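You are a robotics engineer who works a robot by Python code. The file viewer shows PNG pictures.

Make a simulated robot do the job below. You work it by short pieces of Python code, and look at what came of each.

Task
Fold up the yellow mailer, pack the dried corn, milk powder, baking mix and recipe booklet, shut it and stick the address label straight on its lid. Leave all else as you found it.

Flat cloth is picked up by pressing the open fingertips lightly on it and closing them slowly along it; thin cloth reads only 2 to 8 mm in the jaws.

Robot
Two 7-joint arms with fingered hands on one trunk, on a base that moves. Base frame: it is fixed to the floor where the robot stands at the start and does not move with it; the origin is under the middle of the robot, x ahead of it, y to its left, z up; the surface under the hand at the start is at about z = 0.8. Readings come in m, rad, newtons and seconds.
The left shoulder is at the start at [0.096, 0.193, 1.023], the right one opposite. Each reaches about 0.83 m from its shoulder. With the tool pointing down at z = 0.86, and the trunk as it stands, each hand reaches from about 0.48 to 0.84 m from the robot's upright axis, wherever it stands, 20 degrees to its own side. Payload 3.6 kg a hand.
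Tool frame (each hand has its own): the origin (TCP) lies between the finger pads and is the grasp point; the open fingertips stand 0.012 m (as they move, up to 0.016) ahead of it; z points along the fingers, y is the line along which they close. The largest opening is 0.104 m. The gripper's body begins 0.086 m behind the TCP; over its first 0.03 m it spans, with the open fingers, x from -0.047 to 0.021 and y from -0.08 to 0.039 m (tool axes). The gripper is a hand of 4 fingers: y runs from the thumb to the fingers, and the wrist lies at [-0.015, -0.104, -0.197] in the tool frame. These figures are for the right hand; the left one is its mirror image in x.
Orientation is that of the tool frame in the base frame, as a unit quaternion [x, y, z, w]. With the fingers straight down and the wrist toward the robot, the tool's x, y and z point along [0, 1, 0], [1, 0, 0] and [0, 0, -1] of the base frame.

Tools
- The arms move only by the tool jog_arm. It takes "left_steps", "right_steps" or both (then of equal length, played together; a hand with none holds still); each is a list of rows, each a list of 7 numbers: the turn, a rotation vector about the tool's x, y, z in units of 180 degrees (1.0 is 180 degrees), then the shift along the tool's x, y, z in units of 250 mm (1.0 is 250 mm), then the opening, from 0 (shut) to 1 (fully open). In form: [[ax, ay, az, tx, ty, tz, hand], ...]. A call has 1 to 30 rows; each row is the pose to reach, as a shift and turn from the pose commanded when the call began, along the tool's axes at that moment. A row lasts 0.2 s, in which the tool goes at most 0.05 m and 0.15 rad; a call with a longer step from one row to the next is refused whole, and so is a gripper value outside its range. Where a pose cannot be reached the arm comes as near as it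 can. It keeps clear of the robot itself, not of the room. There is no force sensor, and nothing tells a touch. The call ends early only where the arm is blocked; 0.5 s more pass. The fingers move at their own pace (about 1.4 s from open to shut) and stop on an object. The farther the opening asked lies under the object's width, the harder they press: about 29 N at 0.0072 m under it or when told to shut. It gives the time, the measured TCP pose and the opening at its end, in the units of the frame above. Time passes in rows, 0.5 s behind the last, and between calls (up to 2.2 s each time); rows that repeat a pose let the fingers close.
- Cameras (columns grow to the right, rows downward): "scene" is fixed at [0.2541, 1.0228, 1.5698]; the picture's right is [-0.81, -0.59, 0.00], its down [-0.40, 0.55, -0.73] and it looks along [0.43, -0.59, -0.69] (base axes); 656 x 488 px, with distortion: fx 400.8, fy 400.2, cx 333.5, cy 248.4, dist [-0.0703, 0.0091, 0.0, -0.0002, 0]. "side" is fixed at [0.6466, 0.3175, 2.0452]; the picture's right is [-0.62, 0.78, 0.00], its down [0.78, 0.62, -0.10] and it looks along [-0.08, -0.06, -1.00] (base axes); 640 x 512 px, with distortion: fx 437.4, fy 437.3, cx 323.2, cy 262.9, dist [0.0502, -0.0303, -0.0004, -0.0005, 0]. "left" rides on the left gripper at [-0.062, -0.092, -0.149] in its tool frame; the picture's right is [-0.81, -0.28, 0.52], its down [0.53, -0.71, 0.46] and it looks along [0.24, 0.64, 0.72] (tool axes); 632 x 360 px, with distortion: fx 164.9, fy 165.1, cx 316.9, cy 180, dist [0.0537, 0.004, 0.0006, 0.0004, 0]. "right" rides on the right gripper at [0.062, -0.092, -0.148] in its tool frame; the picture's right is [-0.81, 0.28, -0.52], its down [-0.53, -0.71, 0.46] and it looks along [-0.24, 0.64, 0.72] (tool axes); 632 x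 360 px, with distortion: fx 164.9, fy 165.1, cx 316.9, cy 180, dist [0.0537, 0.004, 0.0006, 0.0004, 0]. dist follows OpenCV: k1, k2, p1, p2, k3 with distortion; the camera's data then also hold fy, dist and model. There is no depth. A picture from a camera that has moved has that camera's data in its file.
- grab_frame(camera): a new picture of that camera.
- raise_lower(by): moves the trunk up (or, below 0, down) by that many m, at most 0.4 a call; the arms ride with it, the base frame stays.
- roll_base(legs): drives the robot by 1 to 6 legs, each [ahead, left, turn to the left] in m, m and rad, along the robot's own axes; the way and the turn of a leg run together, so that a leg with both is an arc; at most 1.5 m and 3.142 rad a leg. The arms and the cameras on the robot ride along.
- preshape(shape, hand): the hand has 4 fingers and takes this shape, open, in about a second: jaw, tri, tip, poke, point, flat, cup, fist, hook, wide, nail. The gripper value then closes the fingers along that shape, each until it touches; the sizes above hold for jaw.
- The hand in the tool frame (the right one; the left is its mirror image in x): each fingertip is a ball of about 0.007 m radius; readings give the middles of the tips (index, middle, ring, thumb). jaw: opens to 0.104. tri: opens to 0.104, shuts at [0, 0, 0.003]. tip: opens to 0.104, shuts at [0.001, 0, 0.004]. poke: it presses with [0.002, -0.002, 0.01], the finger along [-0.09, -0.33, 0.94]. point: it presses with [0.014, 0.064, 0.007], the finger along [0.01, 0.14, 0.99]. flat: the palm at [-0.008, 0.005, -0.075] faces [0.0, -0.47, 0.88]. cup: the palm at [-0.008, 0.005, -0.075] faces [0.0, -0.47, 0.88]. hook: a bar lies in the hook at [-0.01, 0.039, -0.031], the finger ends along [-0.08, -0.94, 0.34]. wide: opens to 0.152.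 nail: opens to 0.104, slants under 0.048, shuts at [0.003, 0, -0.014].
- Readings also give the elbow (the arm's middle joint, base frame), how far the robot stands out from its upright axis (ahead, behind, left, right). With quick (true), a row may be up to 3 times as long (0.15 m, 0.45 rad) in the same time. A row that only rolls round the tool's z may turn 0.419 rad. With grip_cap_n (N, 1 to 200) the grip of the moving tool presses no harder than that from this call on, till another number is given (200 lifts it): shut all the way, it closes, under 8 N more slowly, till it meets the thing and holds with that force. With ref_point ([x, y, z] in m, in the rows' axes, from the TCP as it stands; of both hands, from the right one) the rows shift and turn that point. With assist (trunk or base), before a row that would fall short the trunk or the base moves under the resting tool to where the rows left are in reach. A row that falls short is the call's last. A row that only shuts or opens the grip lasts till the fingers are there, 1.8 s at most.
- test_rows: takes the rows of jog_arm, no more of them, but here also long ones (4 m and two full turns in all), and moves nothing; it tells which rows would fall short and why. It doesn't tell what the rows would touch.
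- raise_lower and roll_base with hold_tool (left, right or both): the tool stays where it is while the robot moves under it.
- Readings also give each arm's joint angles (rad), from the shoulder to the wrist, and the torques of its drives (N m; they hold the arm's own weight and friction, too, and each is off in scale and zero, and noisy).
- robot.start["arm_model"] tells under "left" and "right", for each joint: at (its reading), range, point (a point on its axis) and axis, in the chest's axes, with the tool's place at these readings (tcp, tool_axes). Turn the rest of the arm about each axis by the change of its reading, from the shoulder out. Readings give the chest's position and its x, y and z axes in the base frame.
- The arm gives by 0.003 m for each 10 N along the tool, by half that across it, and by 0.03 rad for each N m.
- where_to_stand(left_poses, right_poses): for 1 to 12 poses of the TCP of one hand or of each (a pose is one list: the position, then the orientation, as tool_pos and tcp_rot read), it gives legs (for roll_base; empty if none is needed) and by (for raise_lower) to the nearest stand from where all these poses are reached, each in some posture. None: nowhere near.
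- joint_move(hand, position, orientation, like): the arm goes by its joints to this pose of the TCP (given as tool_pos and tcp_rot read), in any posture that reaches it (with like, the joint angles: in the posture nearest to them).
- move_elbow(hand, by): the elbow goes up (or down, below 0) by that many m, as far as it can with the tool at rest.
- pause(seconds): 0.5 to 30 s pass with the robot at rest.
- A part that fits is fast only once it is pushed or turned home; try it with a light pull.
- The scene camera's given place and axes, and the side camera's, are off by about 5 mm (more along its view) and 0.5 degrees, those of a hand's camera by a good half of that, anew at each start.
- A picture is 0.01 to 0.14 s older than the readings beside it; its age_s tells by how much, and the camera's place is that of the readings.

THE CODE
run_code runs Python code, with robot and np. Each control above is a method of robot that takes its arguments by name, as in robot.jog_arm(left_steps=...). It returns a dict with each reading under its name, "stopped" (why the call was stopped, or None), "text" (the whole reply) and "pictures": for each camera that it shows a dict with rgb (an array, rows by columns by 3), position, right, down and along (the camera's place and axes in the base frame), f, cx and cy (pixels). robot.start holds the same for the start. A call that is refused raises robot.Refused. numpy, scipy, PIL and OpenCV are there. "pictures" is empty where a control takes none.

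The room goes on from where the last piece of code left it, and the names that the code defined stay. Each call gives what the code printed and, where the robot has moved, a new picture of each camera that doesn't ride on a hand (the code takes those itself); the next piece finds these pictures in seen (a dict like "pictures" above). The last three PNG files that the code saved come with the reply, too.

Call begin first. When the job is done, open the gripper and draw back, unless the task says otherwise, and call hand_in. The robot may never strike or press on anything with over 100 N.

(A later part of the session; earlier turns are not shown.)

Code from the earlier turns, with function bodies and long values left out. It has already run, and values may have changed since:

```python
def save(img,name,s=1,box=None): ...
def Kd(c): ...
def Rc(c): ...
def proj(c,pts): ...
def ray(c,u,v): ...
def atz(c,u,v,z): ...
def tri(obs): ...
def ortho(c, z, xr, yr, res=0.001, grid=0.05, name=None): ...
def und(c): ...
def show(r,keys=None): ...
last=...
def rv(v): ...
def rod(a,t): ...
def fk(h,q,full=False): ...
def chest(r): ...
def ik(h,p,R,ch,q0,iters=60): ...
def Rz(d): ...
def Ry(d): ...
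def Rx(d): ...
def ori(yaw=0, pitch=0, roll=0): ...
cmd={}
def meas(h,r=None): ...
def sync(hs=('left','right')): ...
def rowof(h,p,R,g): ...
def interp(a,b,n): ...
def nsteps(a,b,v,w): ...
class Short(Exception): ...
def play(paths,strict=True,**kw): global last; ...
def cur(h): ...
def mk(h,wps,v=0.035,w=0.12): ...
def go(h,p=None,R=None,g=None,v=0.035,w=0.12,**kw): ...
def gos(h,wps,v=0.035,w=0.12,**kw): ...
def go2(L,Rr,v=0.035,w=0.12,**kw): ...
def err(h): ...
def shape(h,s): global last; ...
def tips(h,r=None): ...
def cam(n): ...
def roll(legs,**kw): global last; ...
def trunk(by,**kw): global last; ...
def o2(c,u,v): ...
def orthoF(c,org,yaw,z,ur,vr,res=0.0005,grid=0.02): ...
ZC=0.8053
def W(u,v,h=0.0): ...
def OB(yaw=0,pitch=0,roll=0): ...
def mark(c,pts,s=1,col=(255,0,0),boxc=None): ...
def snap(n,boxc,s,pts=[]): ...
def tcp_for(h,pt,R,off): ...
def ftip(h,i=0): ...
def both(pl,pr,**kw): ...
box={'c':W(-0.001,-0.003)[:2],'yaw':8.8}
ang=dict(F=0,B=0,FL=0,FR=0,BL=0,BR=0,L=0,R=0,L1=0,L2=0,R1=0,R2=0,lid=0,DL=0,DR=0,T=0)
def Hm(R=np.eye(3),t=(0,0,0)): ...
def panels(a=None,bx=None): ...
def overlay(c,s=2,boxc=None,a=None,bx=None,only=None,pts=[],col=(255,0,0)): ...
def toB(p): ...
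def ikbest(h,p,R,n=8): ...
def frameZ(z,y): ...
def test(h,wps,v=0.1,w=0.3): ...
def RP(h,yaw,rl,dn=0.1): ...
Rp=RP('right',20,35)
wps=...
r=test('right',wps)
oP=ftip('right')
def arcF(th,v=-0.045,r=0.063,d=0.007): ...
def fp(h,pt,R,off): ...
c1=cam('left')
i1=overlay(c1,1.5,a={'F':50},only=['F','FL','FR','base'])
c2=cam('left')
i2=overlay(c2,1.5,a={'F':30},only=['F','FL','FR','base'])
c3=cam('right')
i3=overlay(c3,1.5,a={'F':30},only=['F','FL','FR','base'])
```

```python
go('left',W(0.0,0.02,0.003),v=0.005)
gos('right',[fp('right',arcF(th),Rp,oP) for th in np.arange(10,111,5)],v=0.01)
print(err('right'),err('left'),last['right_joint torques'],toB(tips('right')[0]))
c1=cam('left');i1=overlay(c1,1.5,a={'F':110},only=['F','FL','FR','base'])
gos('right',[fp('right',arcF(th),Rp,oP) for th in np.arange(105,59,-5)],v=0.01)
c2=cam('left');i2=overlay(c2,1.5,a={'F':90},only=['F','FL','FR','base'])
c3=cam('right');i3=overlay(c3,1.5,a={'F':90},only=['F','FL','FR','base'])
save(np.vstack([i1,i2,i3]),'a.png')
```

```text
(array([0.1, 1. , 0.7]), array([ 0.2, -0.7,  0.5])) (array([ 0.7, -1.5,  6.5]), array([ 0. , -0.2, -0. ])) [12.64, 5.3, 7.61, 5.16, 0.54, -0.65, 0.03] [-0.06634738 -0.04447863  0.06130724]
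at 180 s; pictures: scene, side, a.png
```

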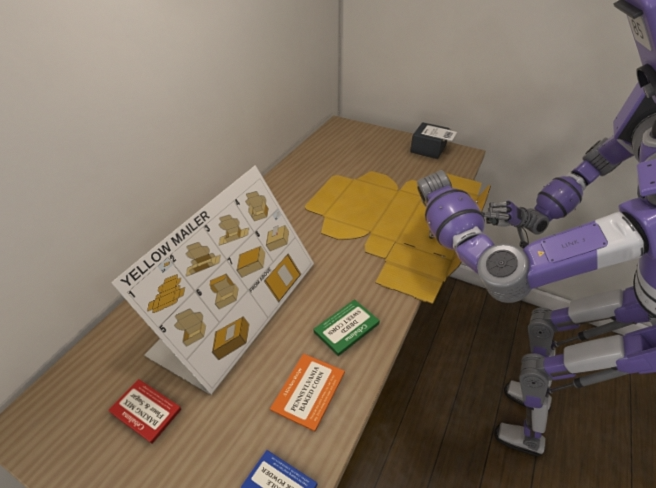

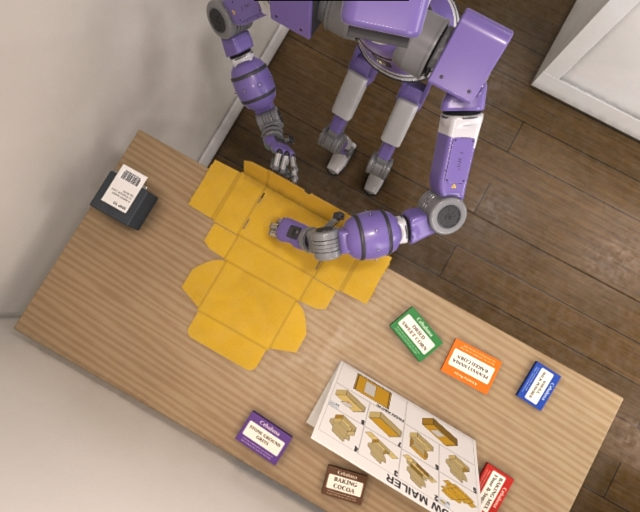

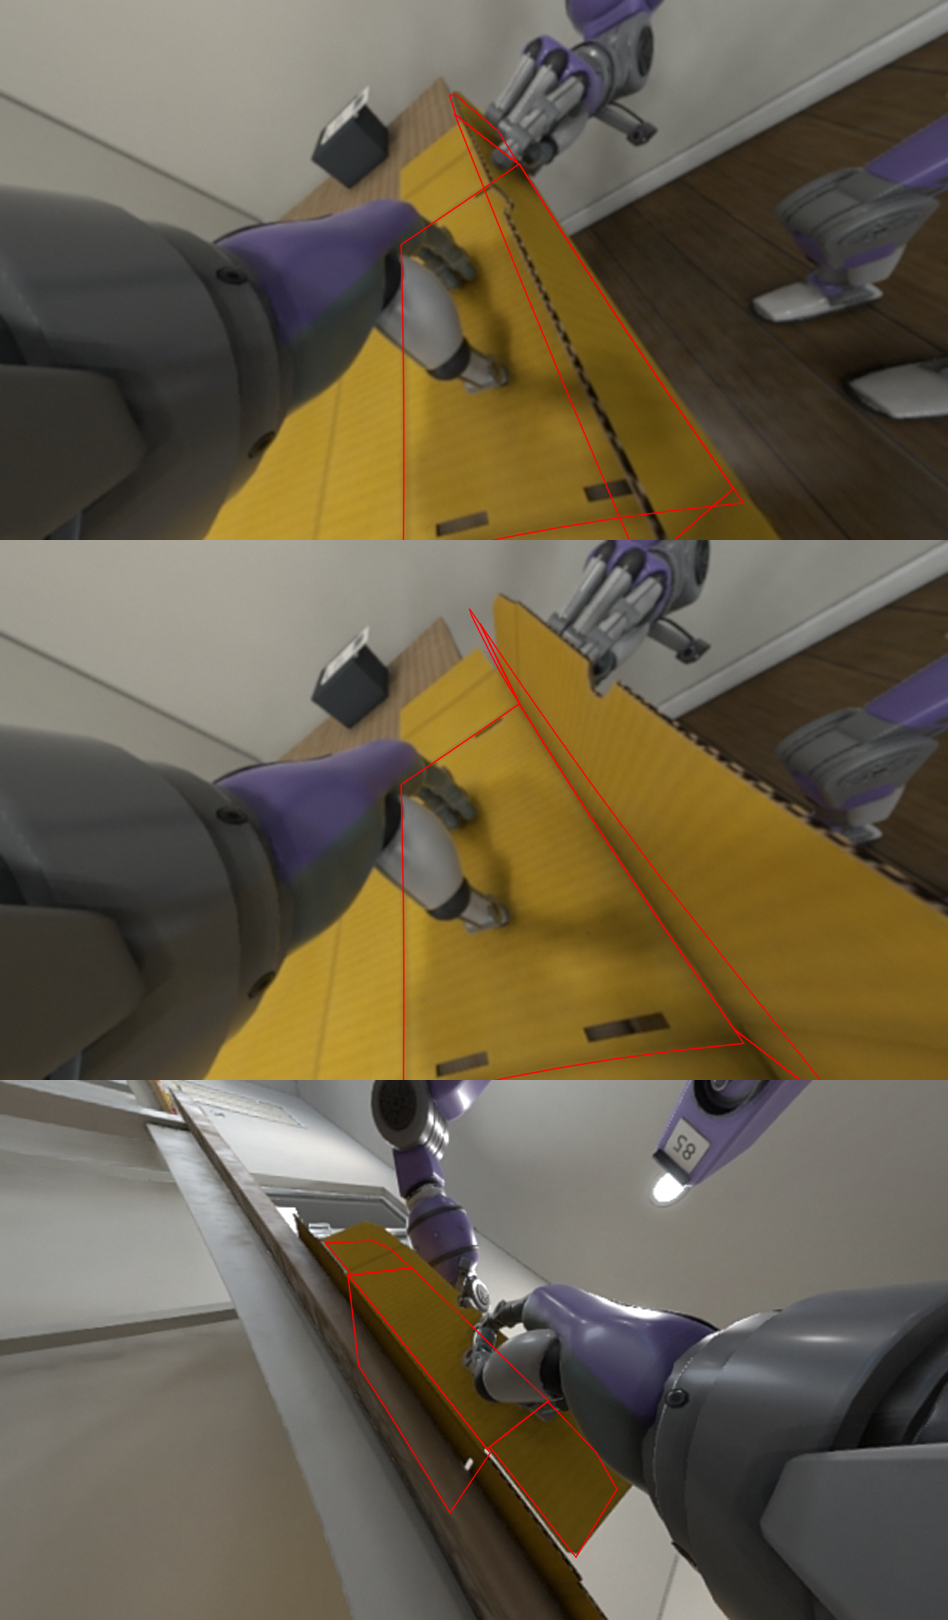

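```python
def edge_ang(c,uv,name,edge,key=None,rng=np.arange(0,180,0.5),a=None):
    best=[]
    for th in rng:
        Pn=panels({**(a or {}),(key or name):th})[name][1]
        seg=np.linspace(Pn[edge[0]],Pn[edge[1]],120);best.append(np.linalg.norm(proj(c,seg)-uv,axis=1).min())
    i=int(np.argmin(best));return rng[i],round(best[i],1)
print(edge_ang(c1,np.array([600,410])/1.5,'F',(1,2)),edge_ang(c2,np.array([800,268])/1.5,'F',(1,2)))
def wait(s):
    global last
    last=robot.pause(seconds=s)
gos('right',[fp('right',arcF(th),Rp,oP) for th in np.arange(65,111,5)],v=0.01)
wait(20)
gos('right',[fp('right',arcF(th),Rp,oP) for th in np.arange(105,49,-5)],v=0.01)
c2=cam('left');i2=overlay(c2,1.5,a={'F':68},only=['F','FL','FR','base'])
wait(20)
c3=cam('left');i3=overlay(c3,1.5,a={'F':68},only=['F','FL','FR','base'])
save(np.vstack([i2,i3]),'a.png')
```

```text
(np.float64(105.0), np.float64(0.4)) (np.float64(66.0), np.float64(1.9))
at 225 s; pictures: scene, side, a.png
```

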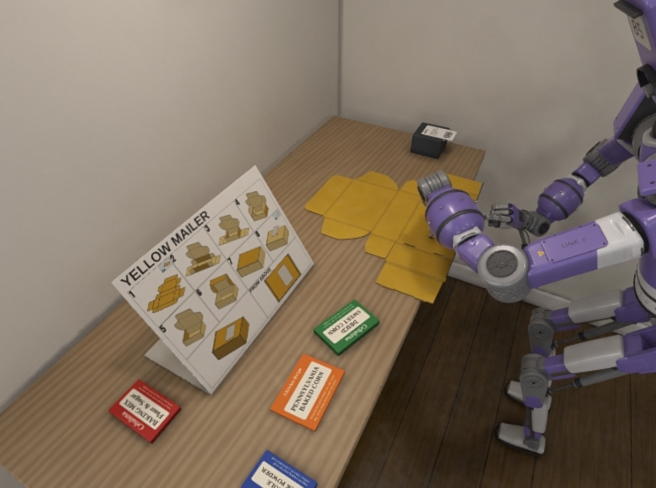

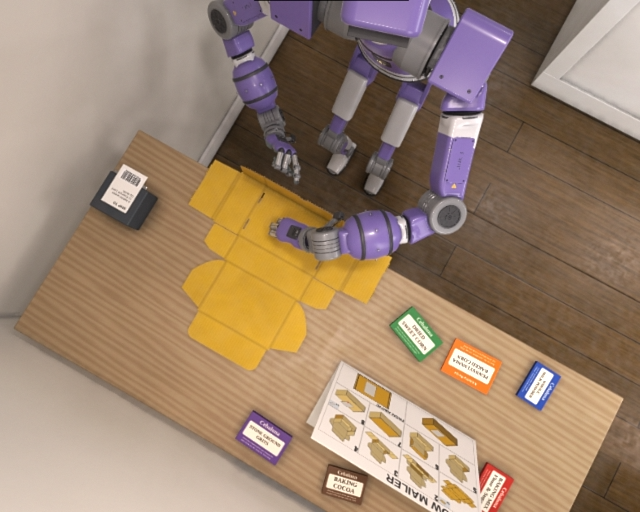

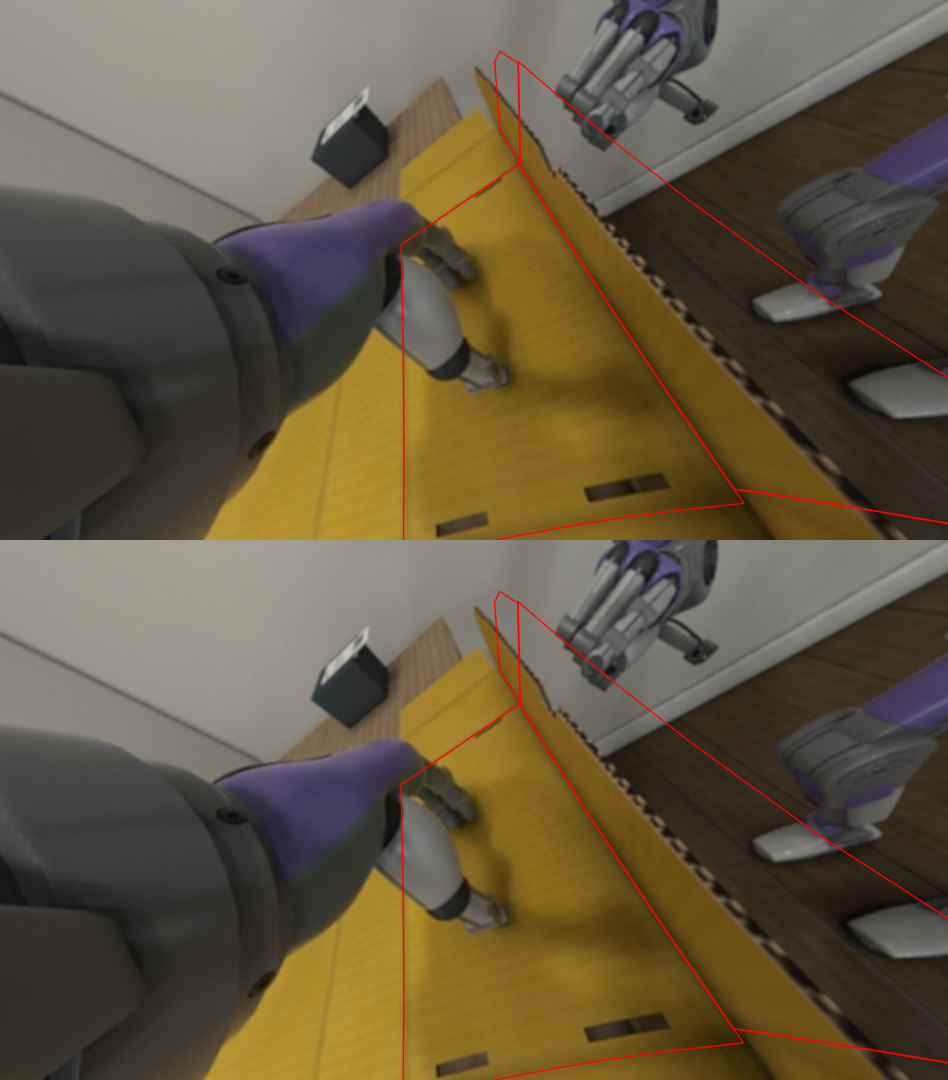

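```python
print(edge_ang(c3,np.array([800,975-540])/1.5,'F',(1,2)))
gos('right',[fp('right',arcF(th),Rp,oP) for th in np.arange(60,118,4)],v=0.01)
wait(20);c1=cam('left')
gos('right',[fp('right',arcF(th),Rp,oP) for th in np.arange(110,49,-5)],v=0.01)
c2=cam('left')
save(np.vstack([overlay(c1,1.5,a={'F':112},only=['F','FL','FR','base']),overlay(c2,1.5,a={'F':90},only=['F','FL','FR','base'])]),'a.png')
```

```text
(np.float64(84.0), np.float64(0.9))
at 251 s; pictures: scene, side, a.png
```

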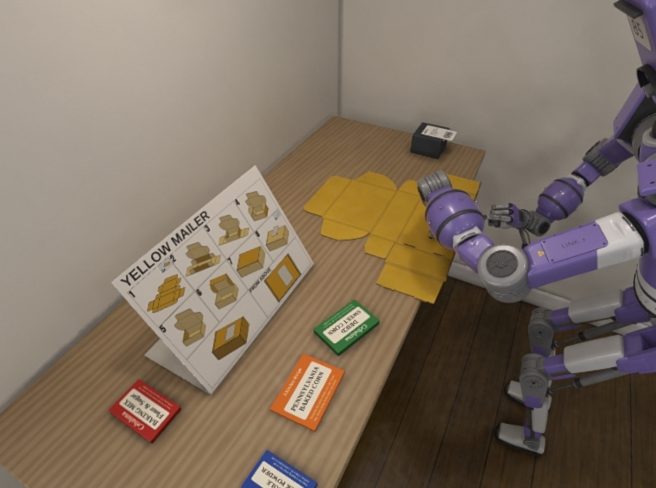

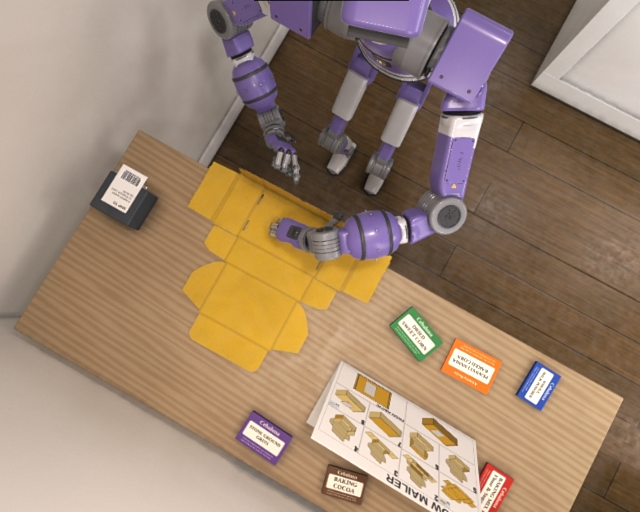

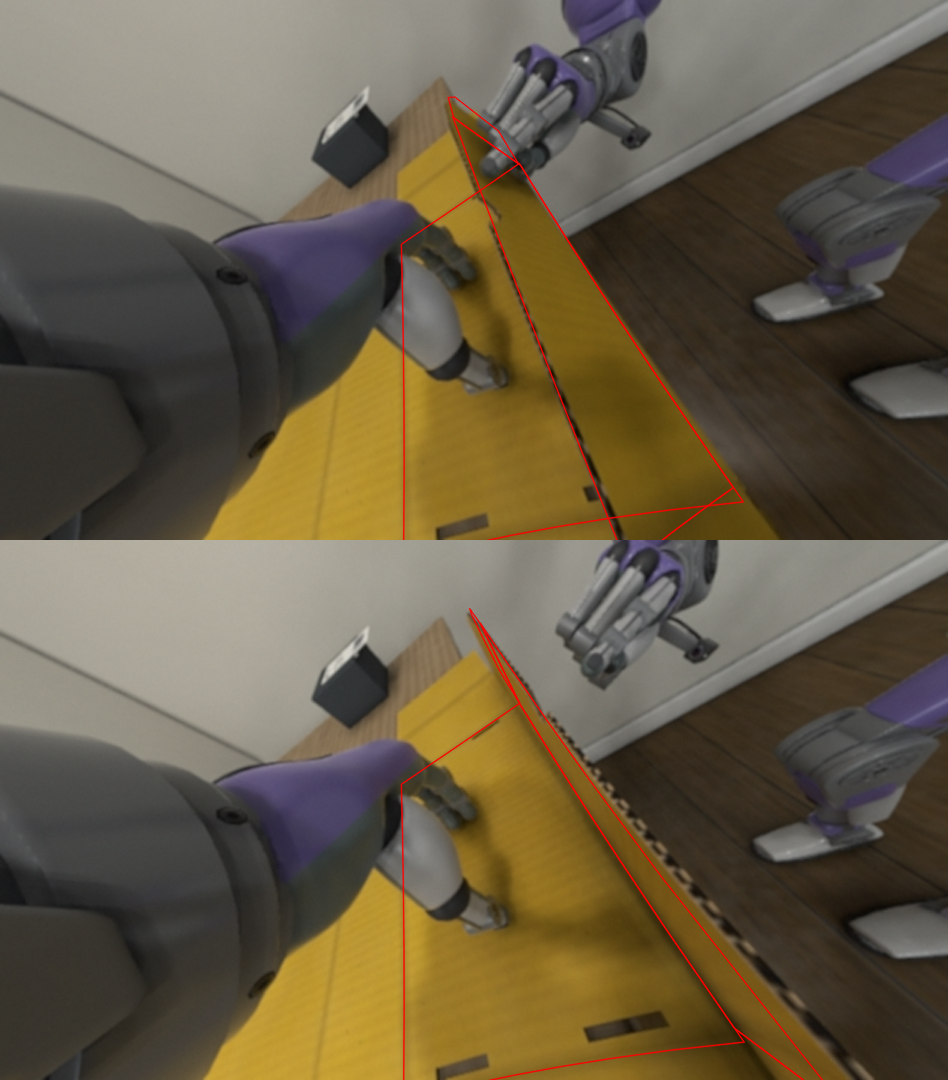

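```python
gos('right',[fp('right',arcF(th,v=-0.02),Rp,oP) for th in np.arange(60,121,5)],v=0.01)
wait(10)
gos('right',[fp('right',arcF(th,v=-0.02),Rp,oP) for th in np.arange(110,49,-10)],v=0.01)
go('left',W(0.0,0.02,0.13),v=0.02)
go('left',W(0.03,0.16,0.14),OB(-60))
go('right',*fp('right',W(-0.15,-0.03,0.02),Rp,oP))
roll([[0.10,0,0]],hold_tool='both')
show(last)
cl=cam('left');Tc=cam('side')
save(np.hstack([orthoF(c,box['c'],box['yaw'],ZC,(-0.2,0.42),(-0.32,0.32),0.0008,0.05) for c in (cl,Tc)]),'a.png')
```

```text
base [0.1286, 0.0533, 0.154] None
left [0.5454 0.2685 0.9455] [0.943 0.332 0.    0.002] w 0.0733 q [ 1.41  1.07 -0.85  2.15  1.45 -1.19 -0.11] elb [0.27 0.54 1.07]
right [0.418  0.0076 0.7806] [0.165 0.722 0.45  0.5  ] w 0.0 q [ 0.39  0.87 -1.28  1.7  -2.48 -1.27  2.05] elb [ 0.24 -0.34  0.94]
chest [0.181, 0.0646, 1.1706] 28.7 trav [-0.394, 0.142] base [0.1286, 0.0533, 0.154] stop None
at 275 s; pictures: scene, side, a.png
```

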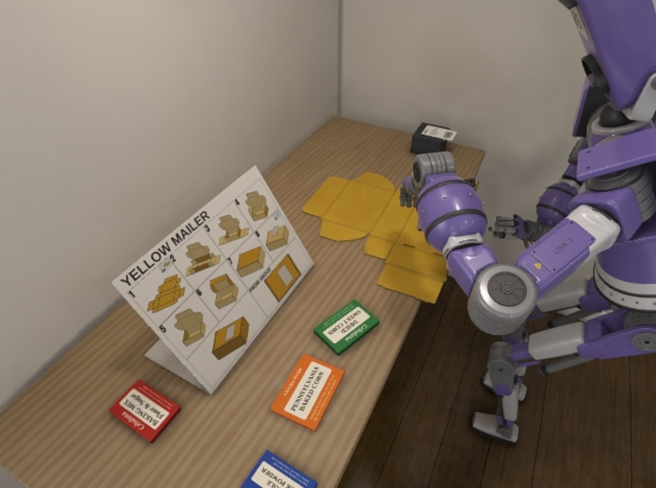

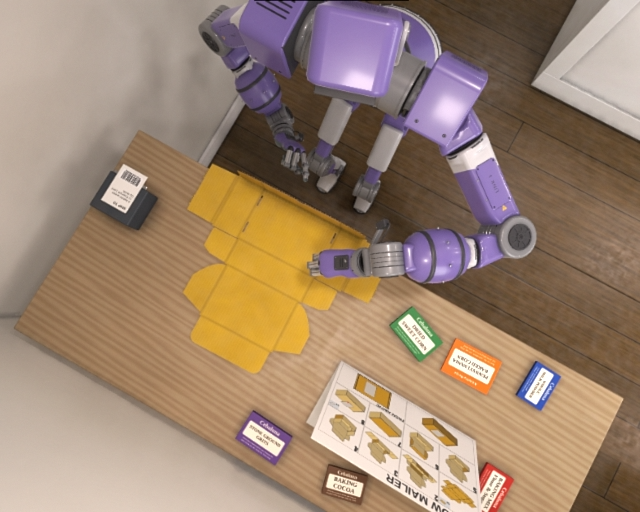

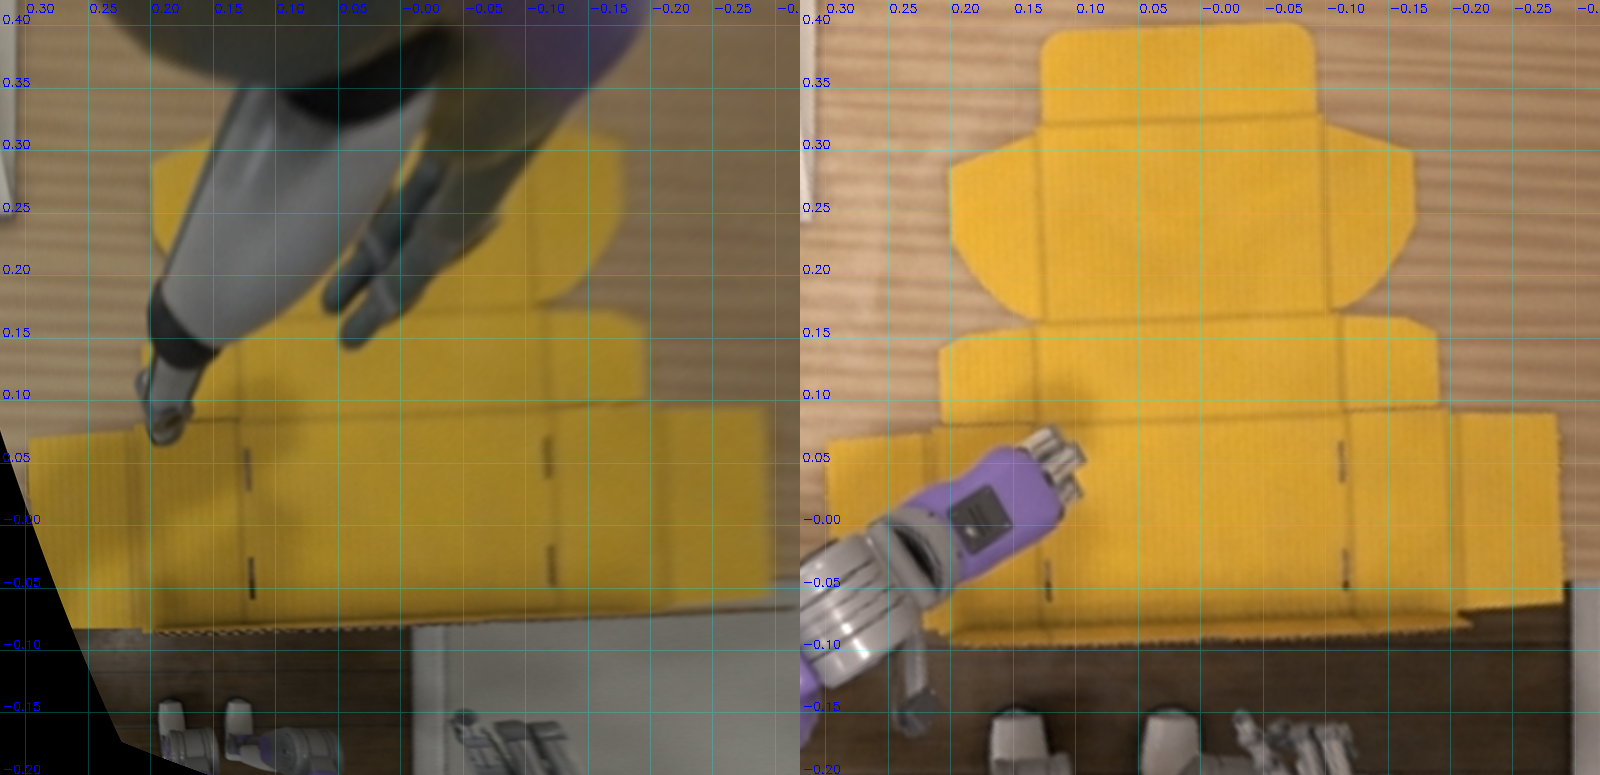

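```python
box={'c':W(0.005,0.002)[:2],'yaw':10.8};ang['F']=90
shape('left','poke');oL=ftip('left')
RL=OB(-100,25)
wps=[fp('left',W(0.12,0.09,0.10),RL,oL),fp('left',W(0.12,0.09,0.015),RL,oL)]
test('left',wps)
def arcBase(th,v=0.02,r=0.150,d=0.007):
    t=np.radians(th);return W(0.081-r*np.cos(t)-d*np.sin(t),v,r*np.sin(t)-d*np.cos(t)-0.001)
Rp=RP('right',15,30)
wr=[fp('right',W(-0.12,0.02,-0.022),Rp,oP),fp('right',W(-0.069,0.02,-0.022),Rp,oP)]+[fp('right',arcBase(th),Rp,oP) for th in np.arange(0,66,5)]
test('right',wr)
```

```text
4 every row is in reach
left fingertips at the last pose, as now bent (base frame): [[0.645, 0.219, 0.82], [0.655, 0.244, 0.858], [0.671, 0.252, 0.863], [0.635, 0.24, 0.857]]
16 every row is in reach
right fingertips at the last pose, as now bent (base frame): [[0.552, 0.128, 0.937], [0.52, 0.051, 0.895], [0.522, 0.036, 0.901], [0.531, 0.103, 0.911]]
at 276 s; pictures: scene, side
```

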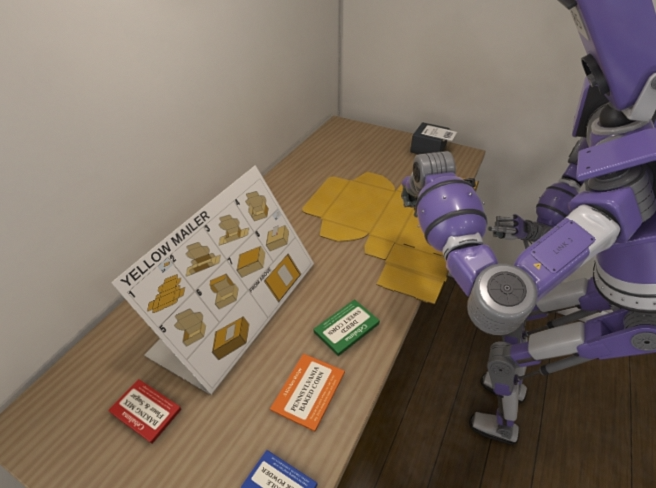

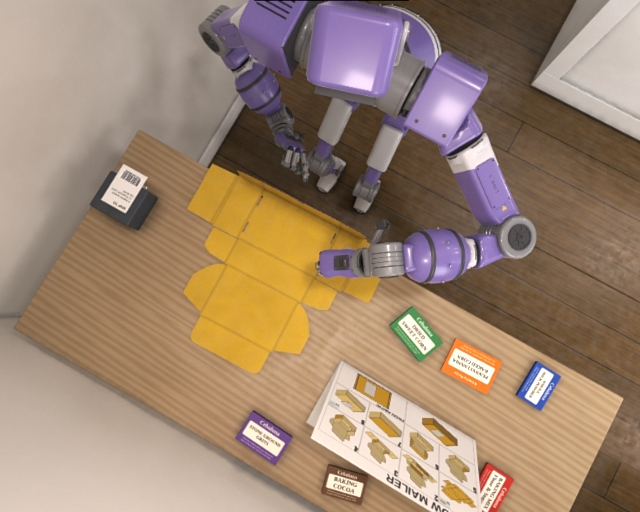

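```python
gos('left',wps)
go('left',*fp('left',W(0.12,0.09,-0.001),RL,ftip('left')),v=0.005);print(err('left'),toB(tips('left')[0]),last['left_joint torques'])
gos('right',wr[:2],v=0.02)
gos('right',wr[2:10],v=0.012)
print(err('left'),toB(tips('left')[0]),last['left_joint torques'],err('right'))
cl=cam('left');cr=cam('right')
save(np.vstack([cl['rgb'],cr['rgb']]),'a.png',1.5)
```

```text
(array([0.3, 1.5, 3.6]), array([-0.1, -0.1, -0.1])) [0.11995427 0.09186929 0.00424619] [12.88, 2.09, 2.88, 2.43, 0.0, 0.2, -0.07]
(array([ 0.7, -0.1,  5.4]), array([-0.3, -0.1, -0.2])) [0.12003458 0.08787834 0.00514527] [11.72, 3.39, 1.78, 1.05, -0.81, 0.17, -0.07] (array([-3.9, -1.3, -0.6]), array([ 0. , -0.2, -0.2]))
at 286 s; pictures: scene, side, a.png
```

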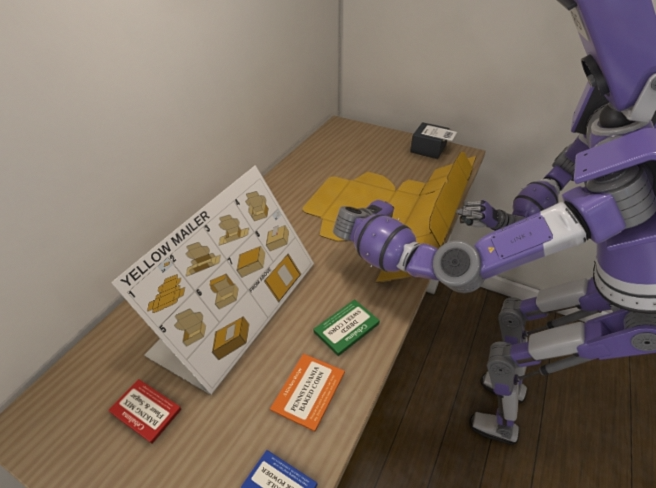

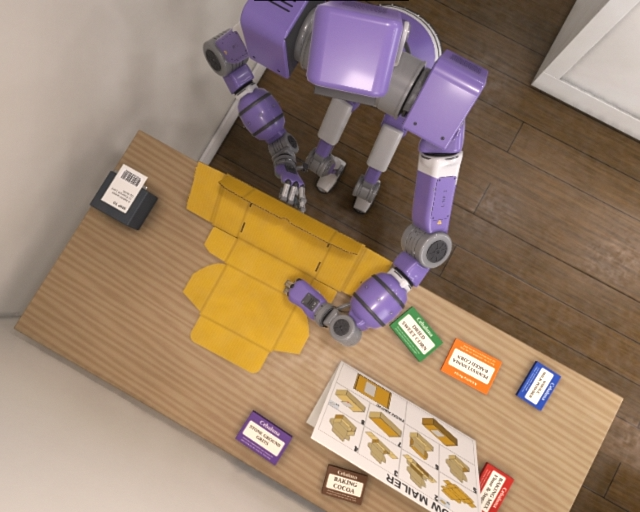

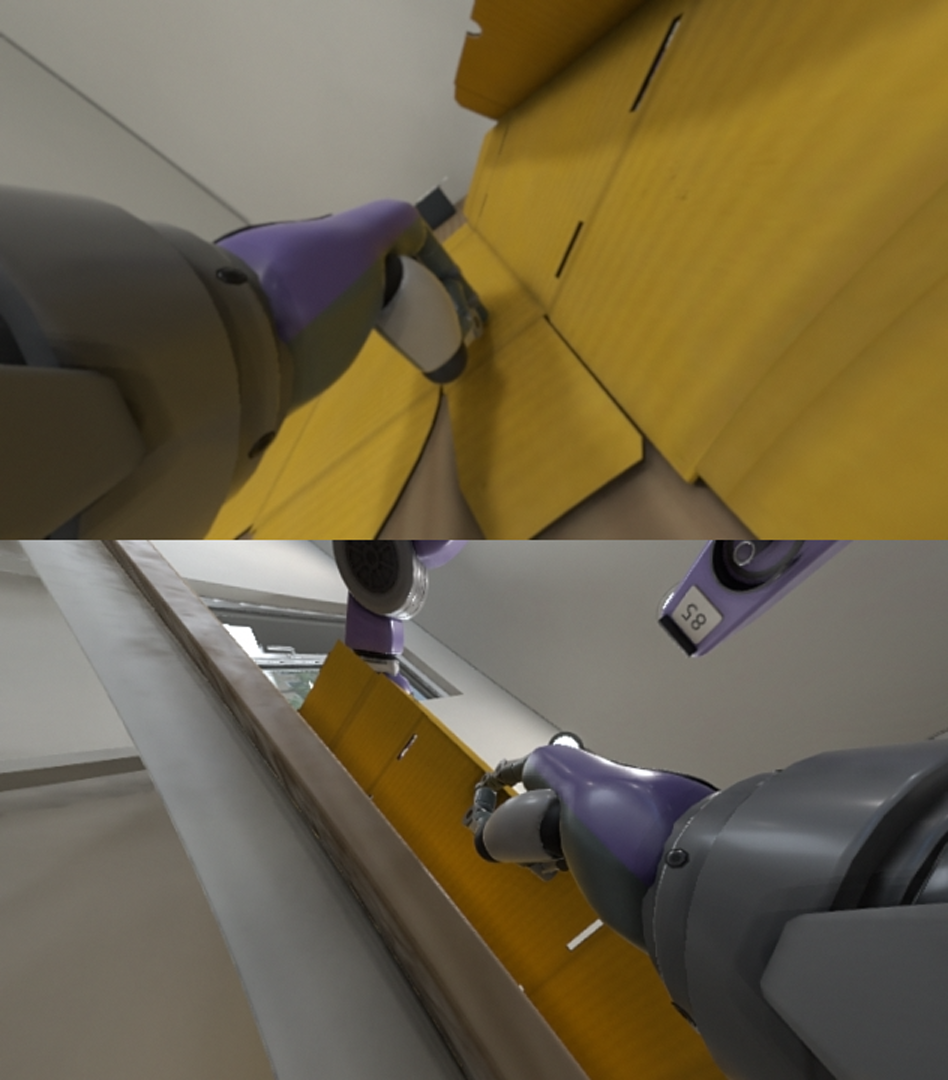

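```python
def armpts(h):
    cp,cR=chest(last);p,R,pts,axs=fk(h,last[h+'_joint angles'],True);return cp+pts@cR.T
def fore_clear(h,pts):
    A=armpts(h);e=np.array(last[h+'_elbow']);w=A[5];d=w-e;out=[]
    for p in pts:
        t=np.clip((p-e)@d/(d@d),0,1);out.append((round(np.linalg.norm(e+t*d-p),3),round(t,2)))
    return out
def tipL(th):
    t=np.radians(th);return W(0.081-0.157*np.cos(t),0.296,0.157*np.sin(t))
print(toB(last['left_elbow']),toB(armpts('left')[5]),fore_clear('left',[tipL(t) for t in (35,45,55,65)]))
last=robot.move_elbow(hand='left',by=0.08);print(last['stopped'],last['left_joint angles'])
print(toB(last['left_elbow']),fore_clear('left',[tipL(t) for t in (35,45,55,65)]),err('left'),toB(tips('left')[0]))
```

```text
[-0.10879772  0.33417937  0.1792    ] [0.16811595 0.2637578  0.14165368] [(np.float64(0.082), np.float64(0.28)), (np.float64(0.059), np.float64(0.33)), (np.float64(0.038), np.float64(0.39)), (np.float64(0.021), np.float64(0.46))]
None [1.719, 0.595, -1.674, 1.007, 2.683, -1.129, -1.824]
[-0.07867473  0.36080652  0.257     ] [(np.float64(0.14), np.float64(0.4)), (np.float64(0.113), np.float64(0.42)), (np.float64(0.088), np.float64(0.46)), (np.float64(0.065), np.float64(0.51))] (array([-0.1, -0.1,  3.4]), array([-0.3, -0.1, -0.2])) [0.11924875 0.08802825 0.00314527]
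at 288 s; pictures: scene, side
```

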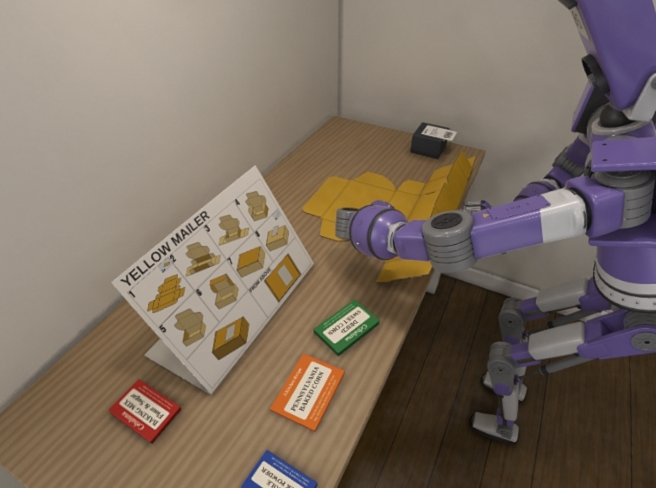

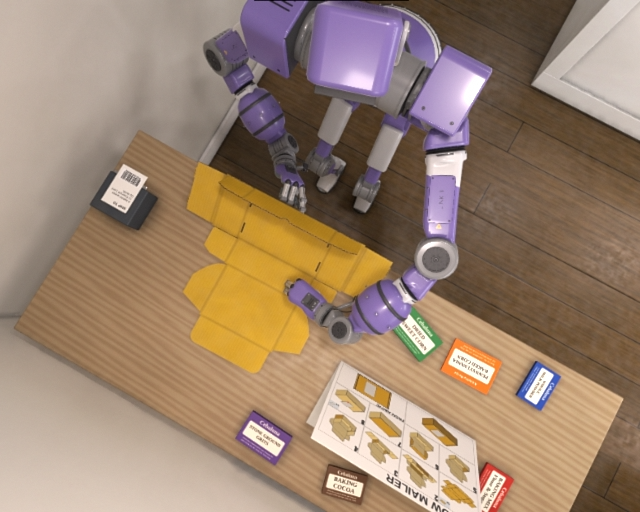

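```python
last=robot.move_elbow(hand='left',by=0.03);print(last['stopped'],last['left_joint angles'],fore_clear('left',[tipL(t) for t in (55,65)]),err('left'))
gos('right',wr[10:],v=0.012)
print(err('left'),toB(tips('left')[0]),last['left_joint torques'],err('right'))
cl=cam('left');cr=cam('right')
wait(30)
gos('right',[fp('right',arcBase(th),Rp,oP) for th in np.arange(60,29,-5)],v=0.012)
def tiltbox(th,u0=0.081):
    t=np.radians(th);p=W(u0-0.081*np.cos(t),0,0.081*np.sin(t));return {'c':p[:2],'yaw':box['yaw'],'dz':p[2]-ZC,'tilt':th}
Tc=cam('side');Sc=cam('scene');cr2=cam('right')
bx=tiltbox(46)
save(np.hstack([overlay(Tc,3,(160,130,400,380),a={'B':46},bx=bx),overlay(Sc,3,(290,100,530,350),a={'B':46},bx=bx)]),'a.png')
save(np.hstack([cl['rgb'],overlay(cr2,1,a={'B':46},bx=bx,only=['base','L','L2'])]),'b.png')
```

```text
None [1.806, 0.583, -1.855, 1.009, 2.85, -1.1, -1.901] [(np.float64(0.099), np.float64(0.48)), (np.float64(0.075), np.float64(0.52))] (array([-0.1, -0.5,  3.6]), array([-0.3, -0. , -0.3]))
(array([ 0.1, -0.3,  3.7]), array([-0.2, -0.2, -0.3])) [0.11990745 0.08884889 0.00346373] [13.13, 2.19, 2.43, -1.36, -0.45, 0.02, -0.03] (array([-2.1, -1. ,  0. ]), array([ 0. , -0.2, -0.1]))
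at 325 s; pictures: scene, side, a.png, b.png
```

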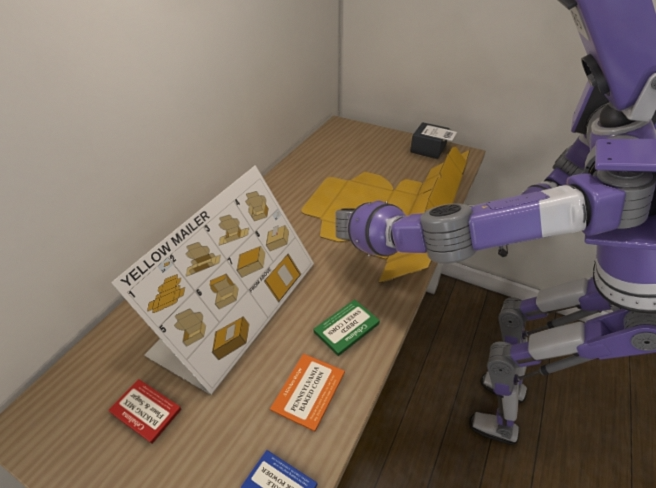

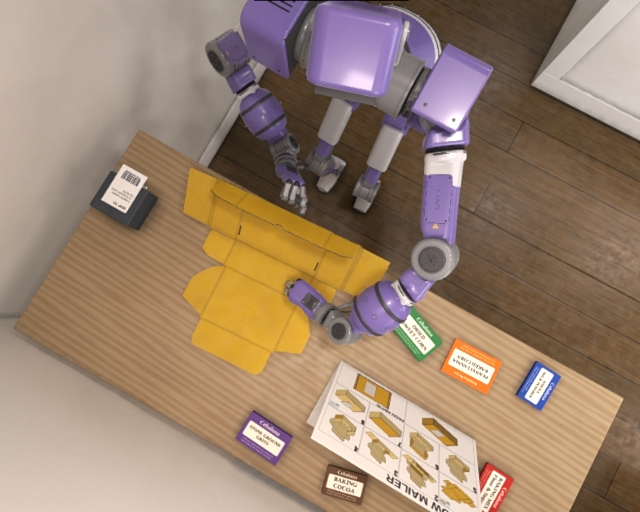

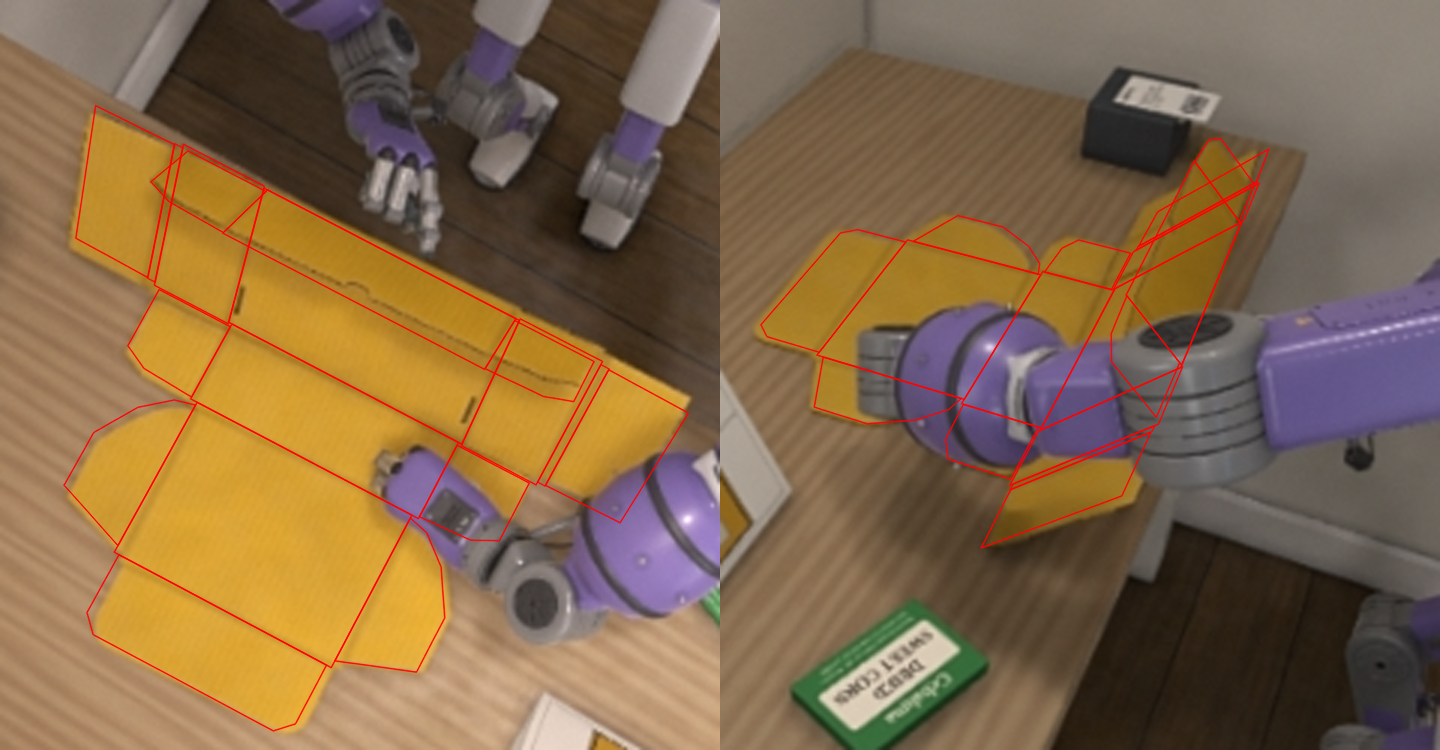

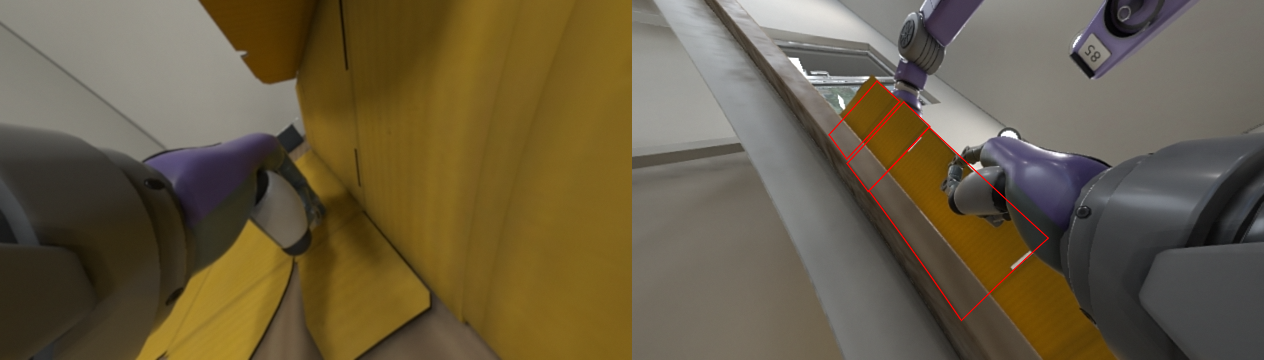

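```python
box={'c':W(0.001,0.001)[:2],'yaw':11.8}
go('left',cmd['left'][0]+[0,0,0.03],v=0.015)
wl=[(cmd['left'][0]+[0,0,0.15],RL),(W(0.06,0.22,0.20),OB(-60,5)),(W(0.0,0.25,0.17),OB(-20,0))]
test('left',wl)
wr=[fp('right',W(-0.10,-0.12,0.16),Rp,oP),(W(-0.04,-0.27,0.22),OB(20,55)),(W(0.0,-0.25,0.17),OB(20,0))]
test('right',wr)
```

```text
8 every row is in reach
left fingertips at the last pose, as now bent (base frame): [[0.494, 0.351, 0.972], [0.491, 0.363, 1.022], [0.49, 0.379, 1.031], [0.49, 0.348, 1.016]]
9 every row is in reach
right fingertips at the last pose, as now bent (base frame): [[0.642, -0.092, 0.975], [0.594, -0.149, 1.032], [0.601, -0.163, 1.038], [0.613, -0.106, 1.002]]
at 326 s; pictures: scene, side
```

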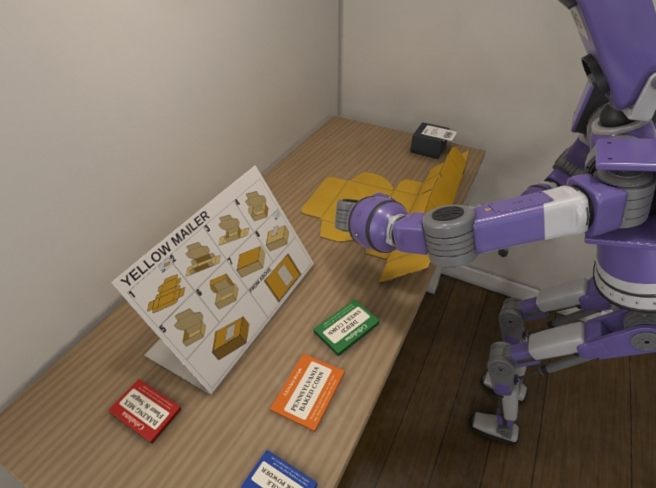

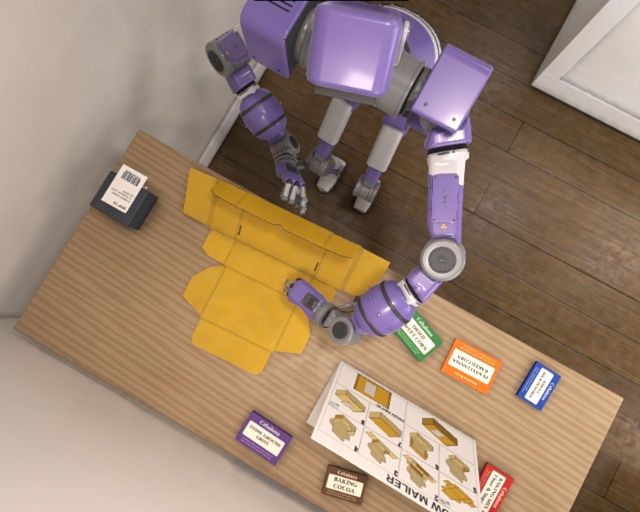

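```python
gos('left',wl);gos('right',wr)
shape('right','poke');oL=ftip('left');oR=ftip('right')
RL=OB(-20,0);RR=OB(20,0)
def arcIn(th,v,r=0.11,d=0.006):
    t=np.radians(th);return W(0.081-r*np.cos(t)+d*np.sin(t),v,r*np.sin(t)+d*np.cos(t))
both(arcIn(50,0.25)+[0,0,0.01],arcIn(50,-0.25)+[0,0,0.01],v=0.02)
ths=np.arange(48,-1,-3)
play({'left':[fp('left',arcIn(t,0.25),RL,oL)+(1.0,) for t in ths],'right':[fp('right',arcIn(t,-0.25),RR,oR)+(1.0,) for t in ths]})
both(arcIn(0,0.25)+[0,0,0.10],arcIn(0,-0.25)+[0,0,0.10],v=0.015)
show(last)
ang['B']=45
cl=cam('left');cr=cam('right')
save(np.vstack([overlay(cl,1.5),overlay(cr,1.5)]),'a.png')
```

```text
left [0.4674 0.35   0.8918] [ 0.756  0.654 -0.002  0.001] w 0.0001 q [ 1.89  1.55 -1.71  2.51  0.82 -0.92  0.9 ] elb [0.16 0.57 1.15]
right [ 0.5616 -0.1484  0.9021] [ 0.488  0.873  0.    -0.001] w 0.0 q [ 0.06  2.4  -0.27  2.39 -0.28 -0.29  2.31] elb [ 0.39 -0.32  1.35]
chest [0.1832, 0.0634, 1.1693] 28.8 trav [-0.393, 0.143] base [0.1288, 0.0533, 0.154] stop None
at 344 s; pictures: scene, side, a.png
```

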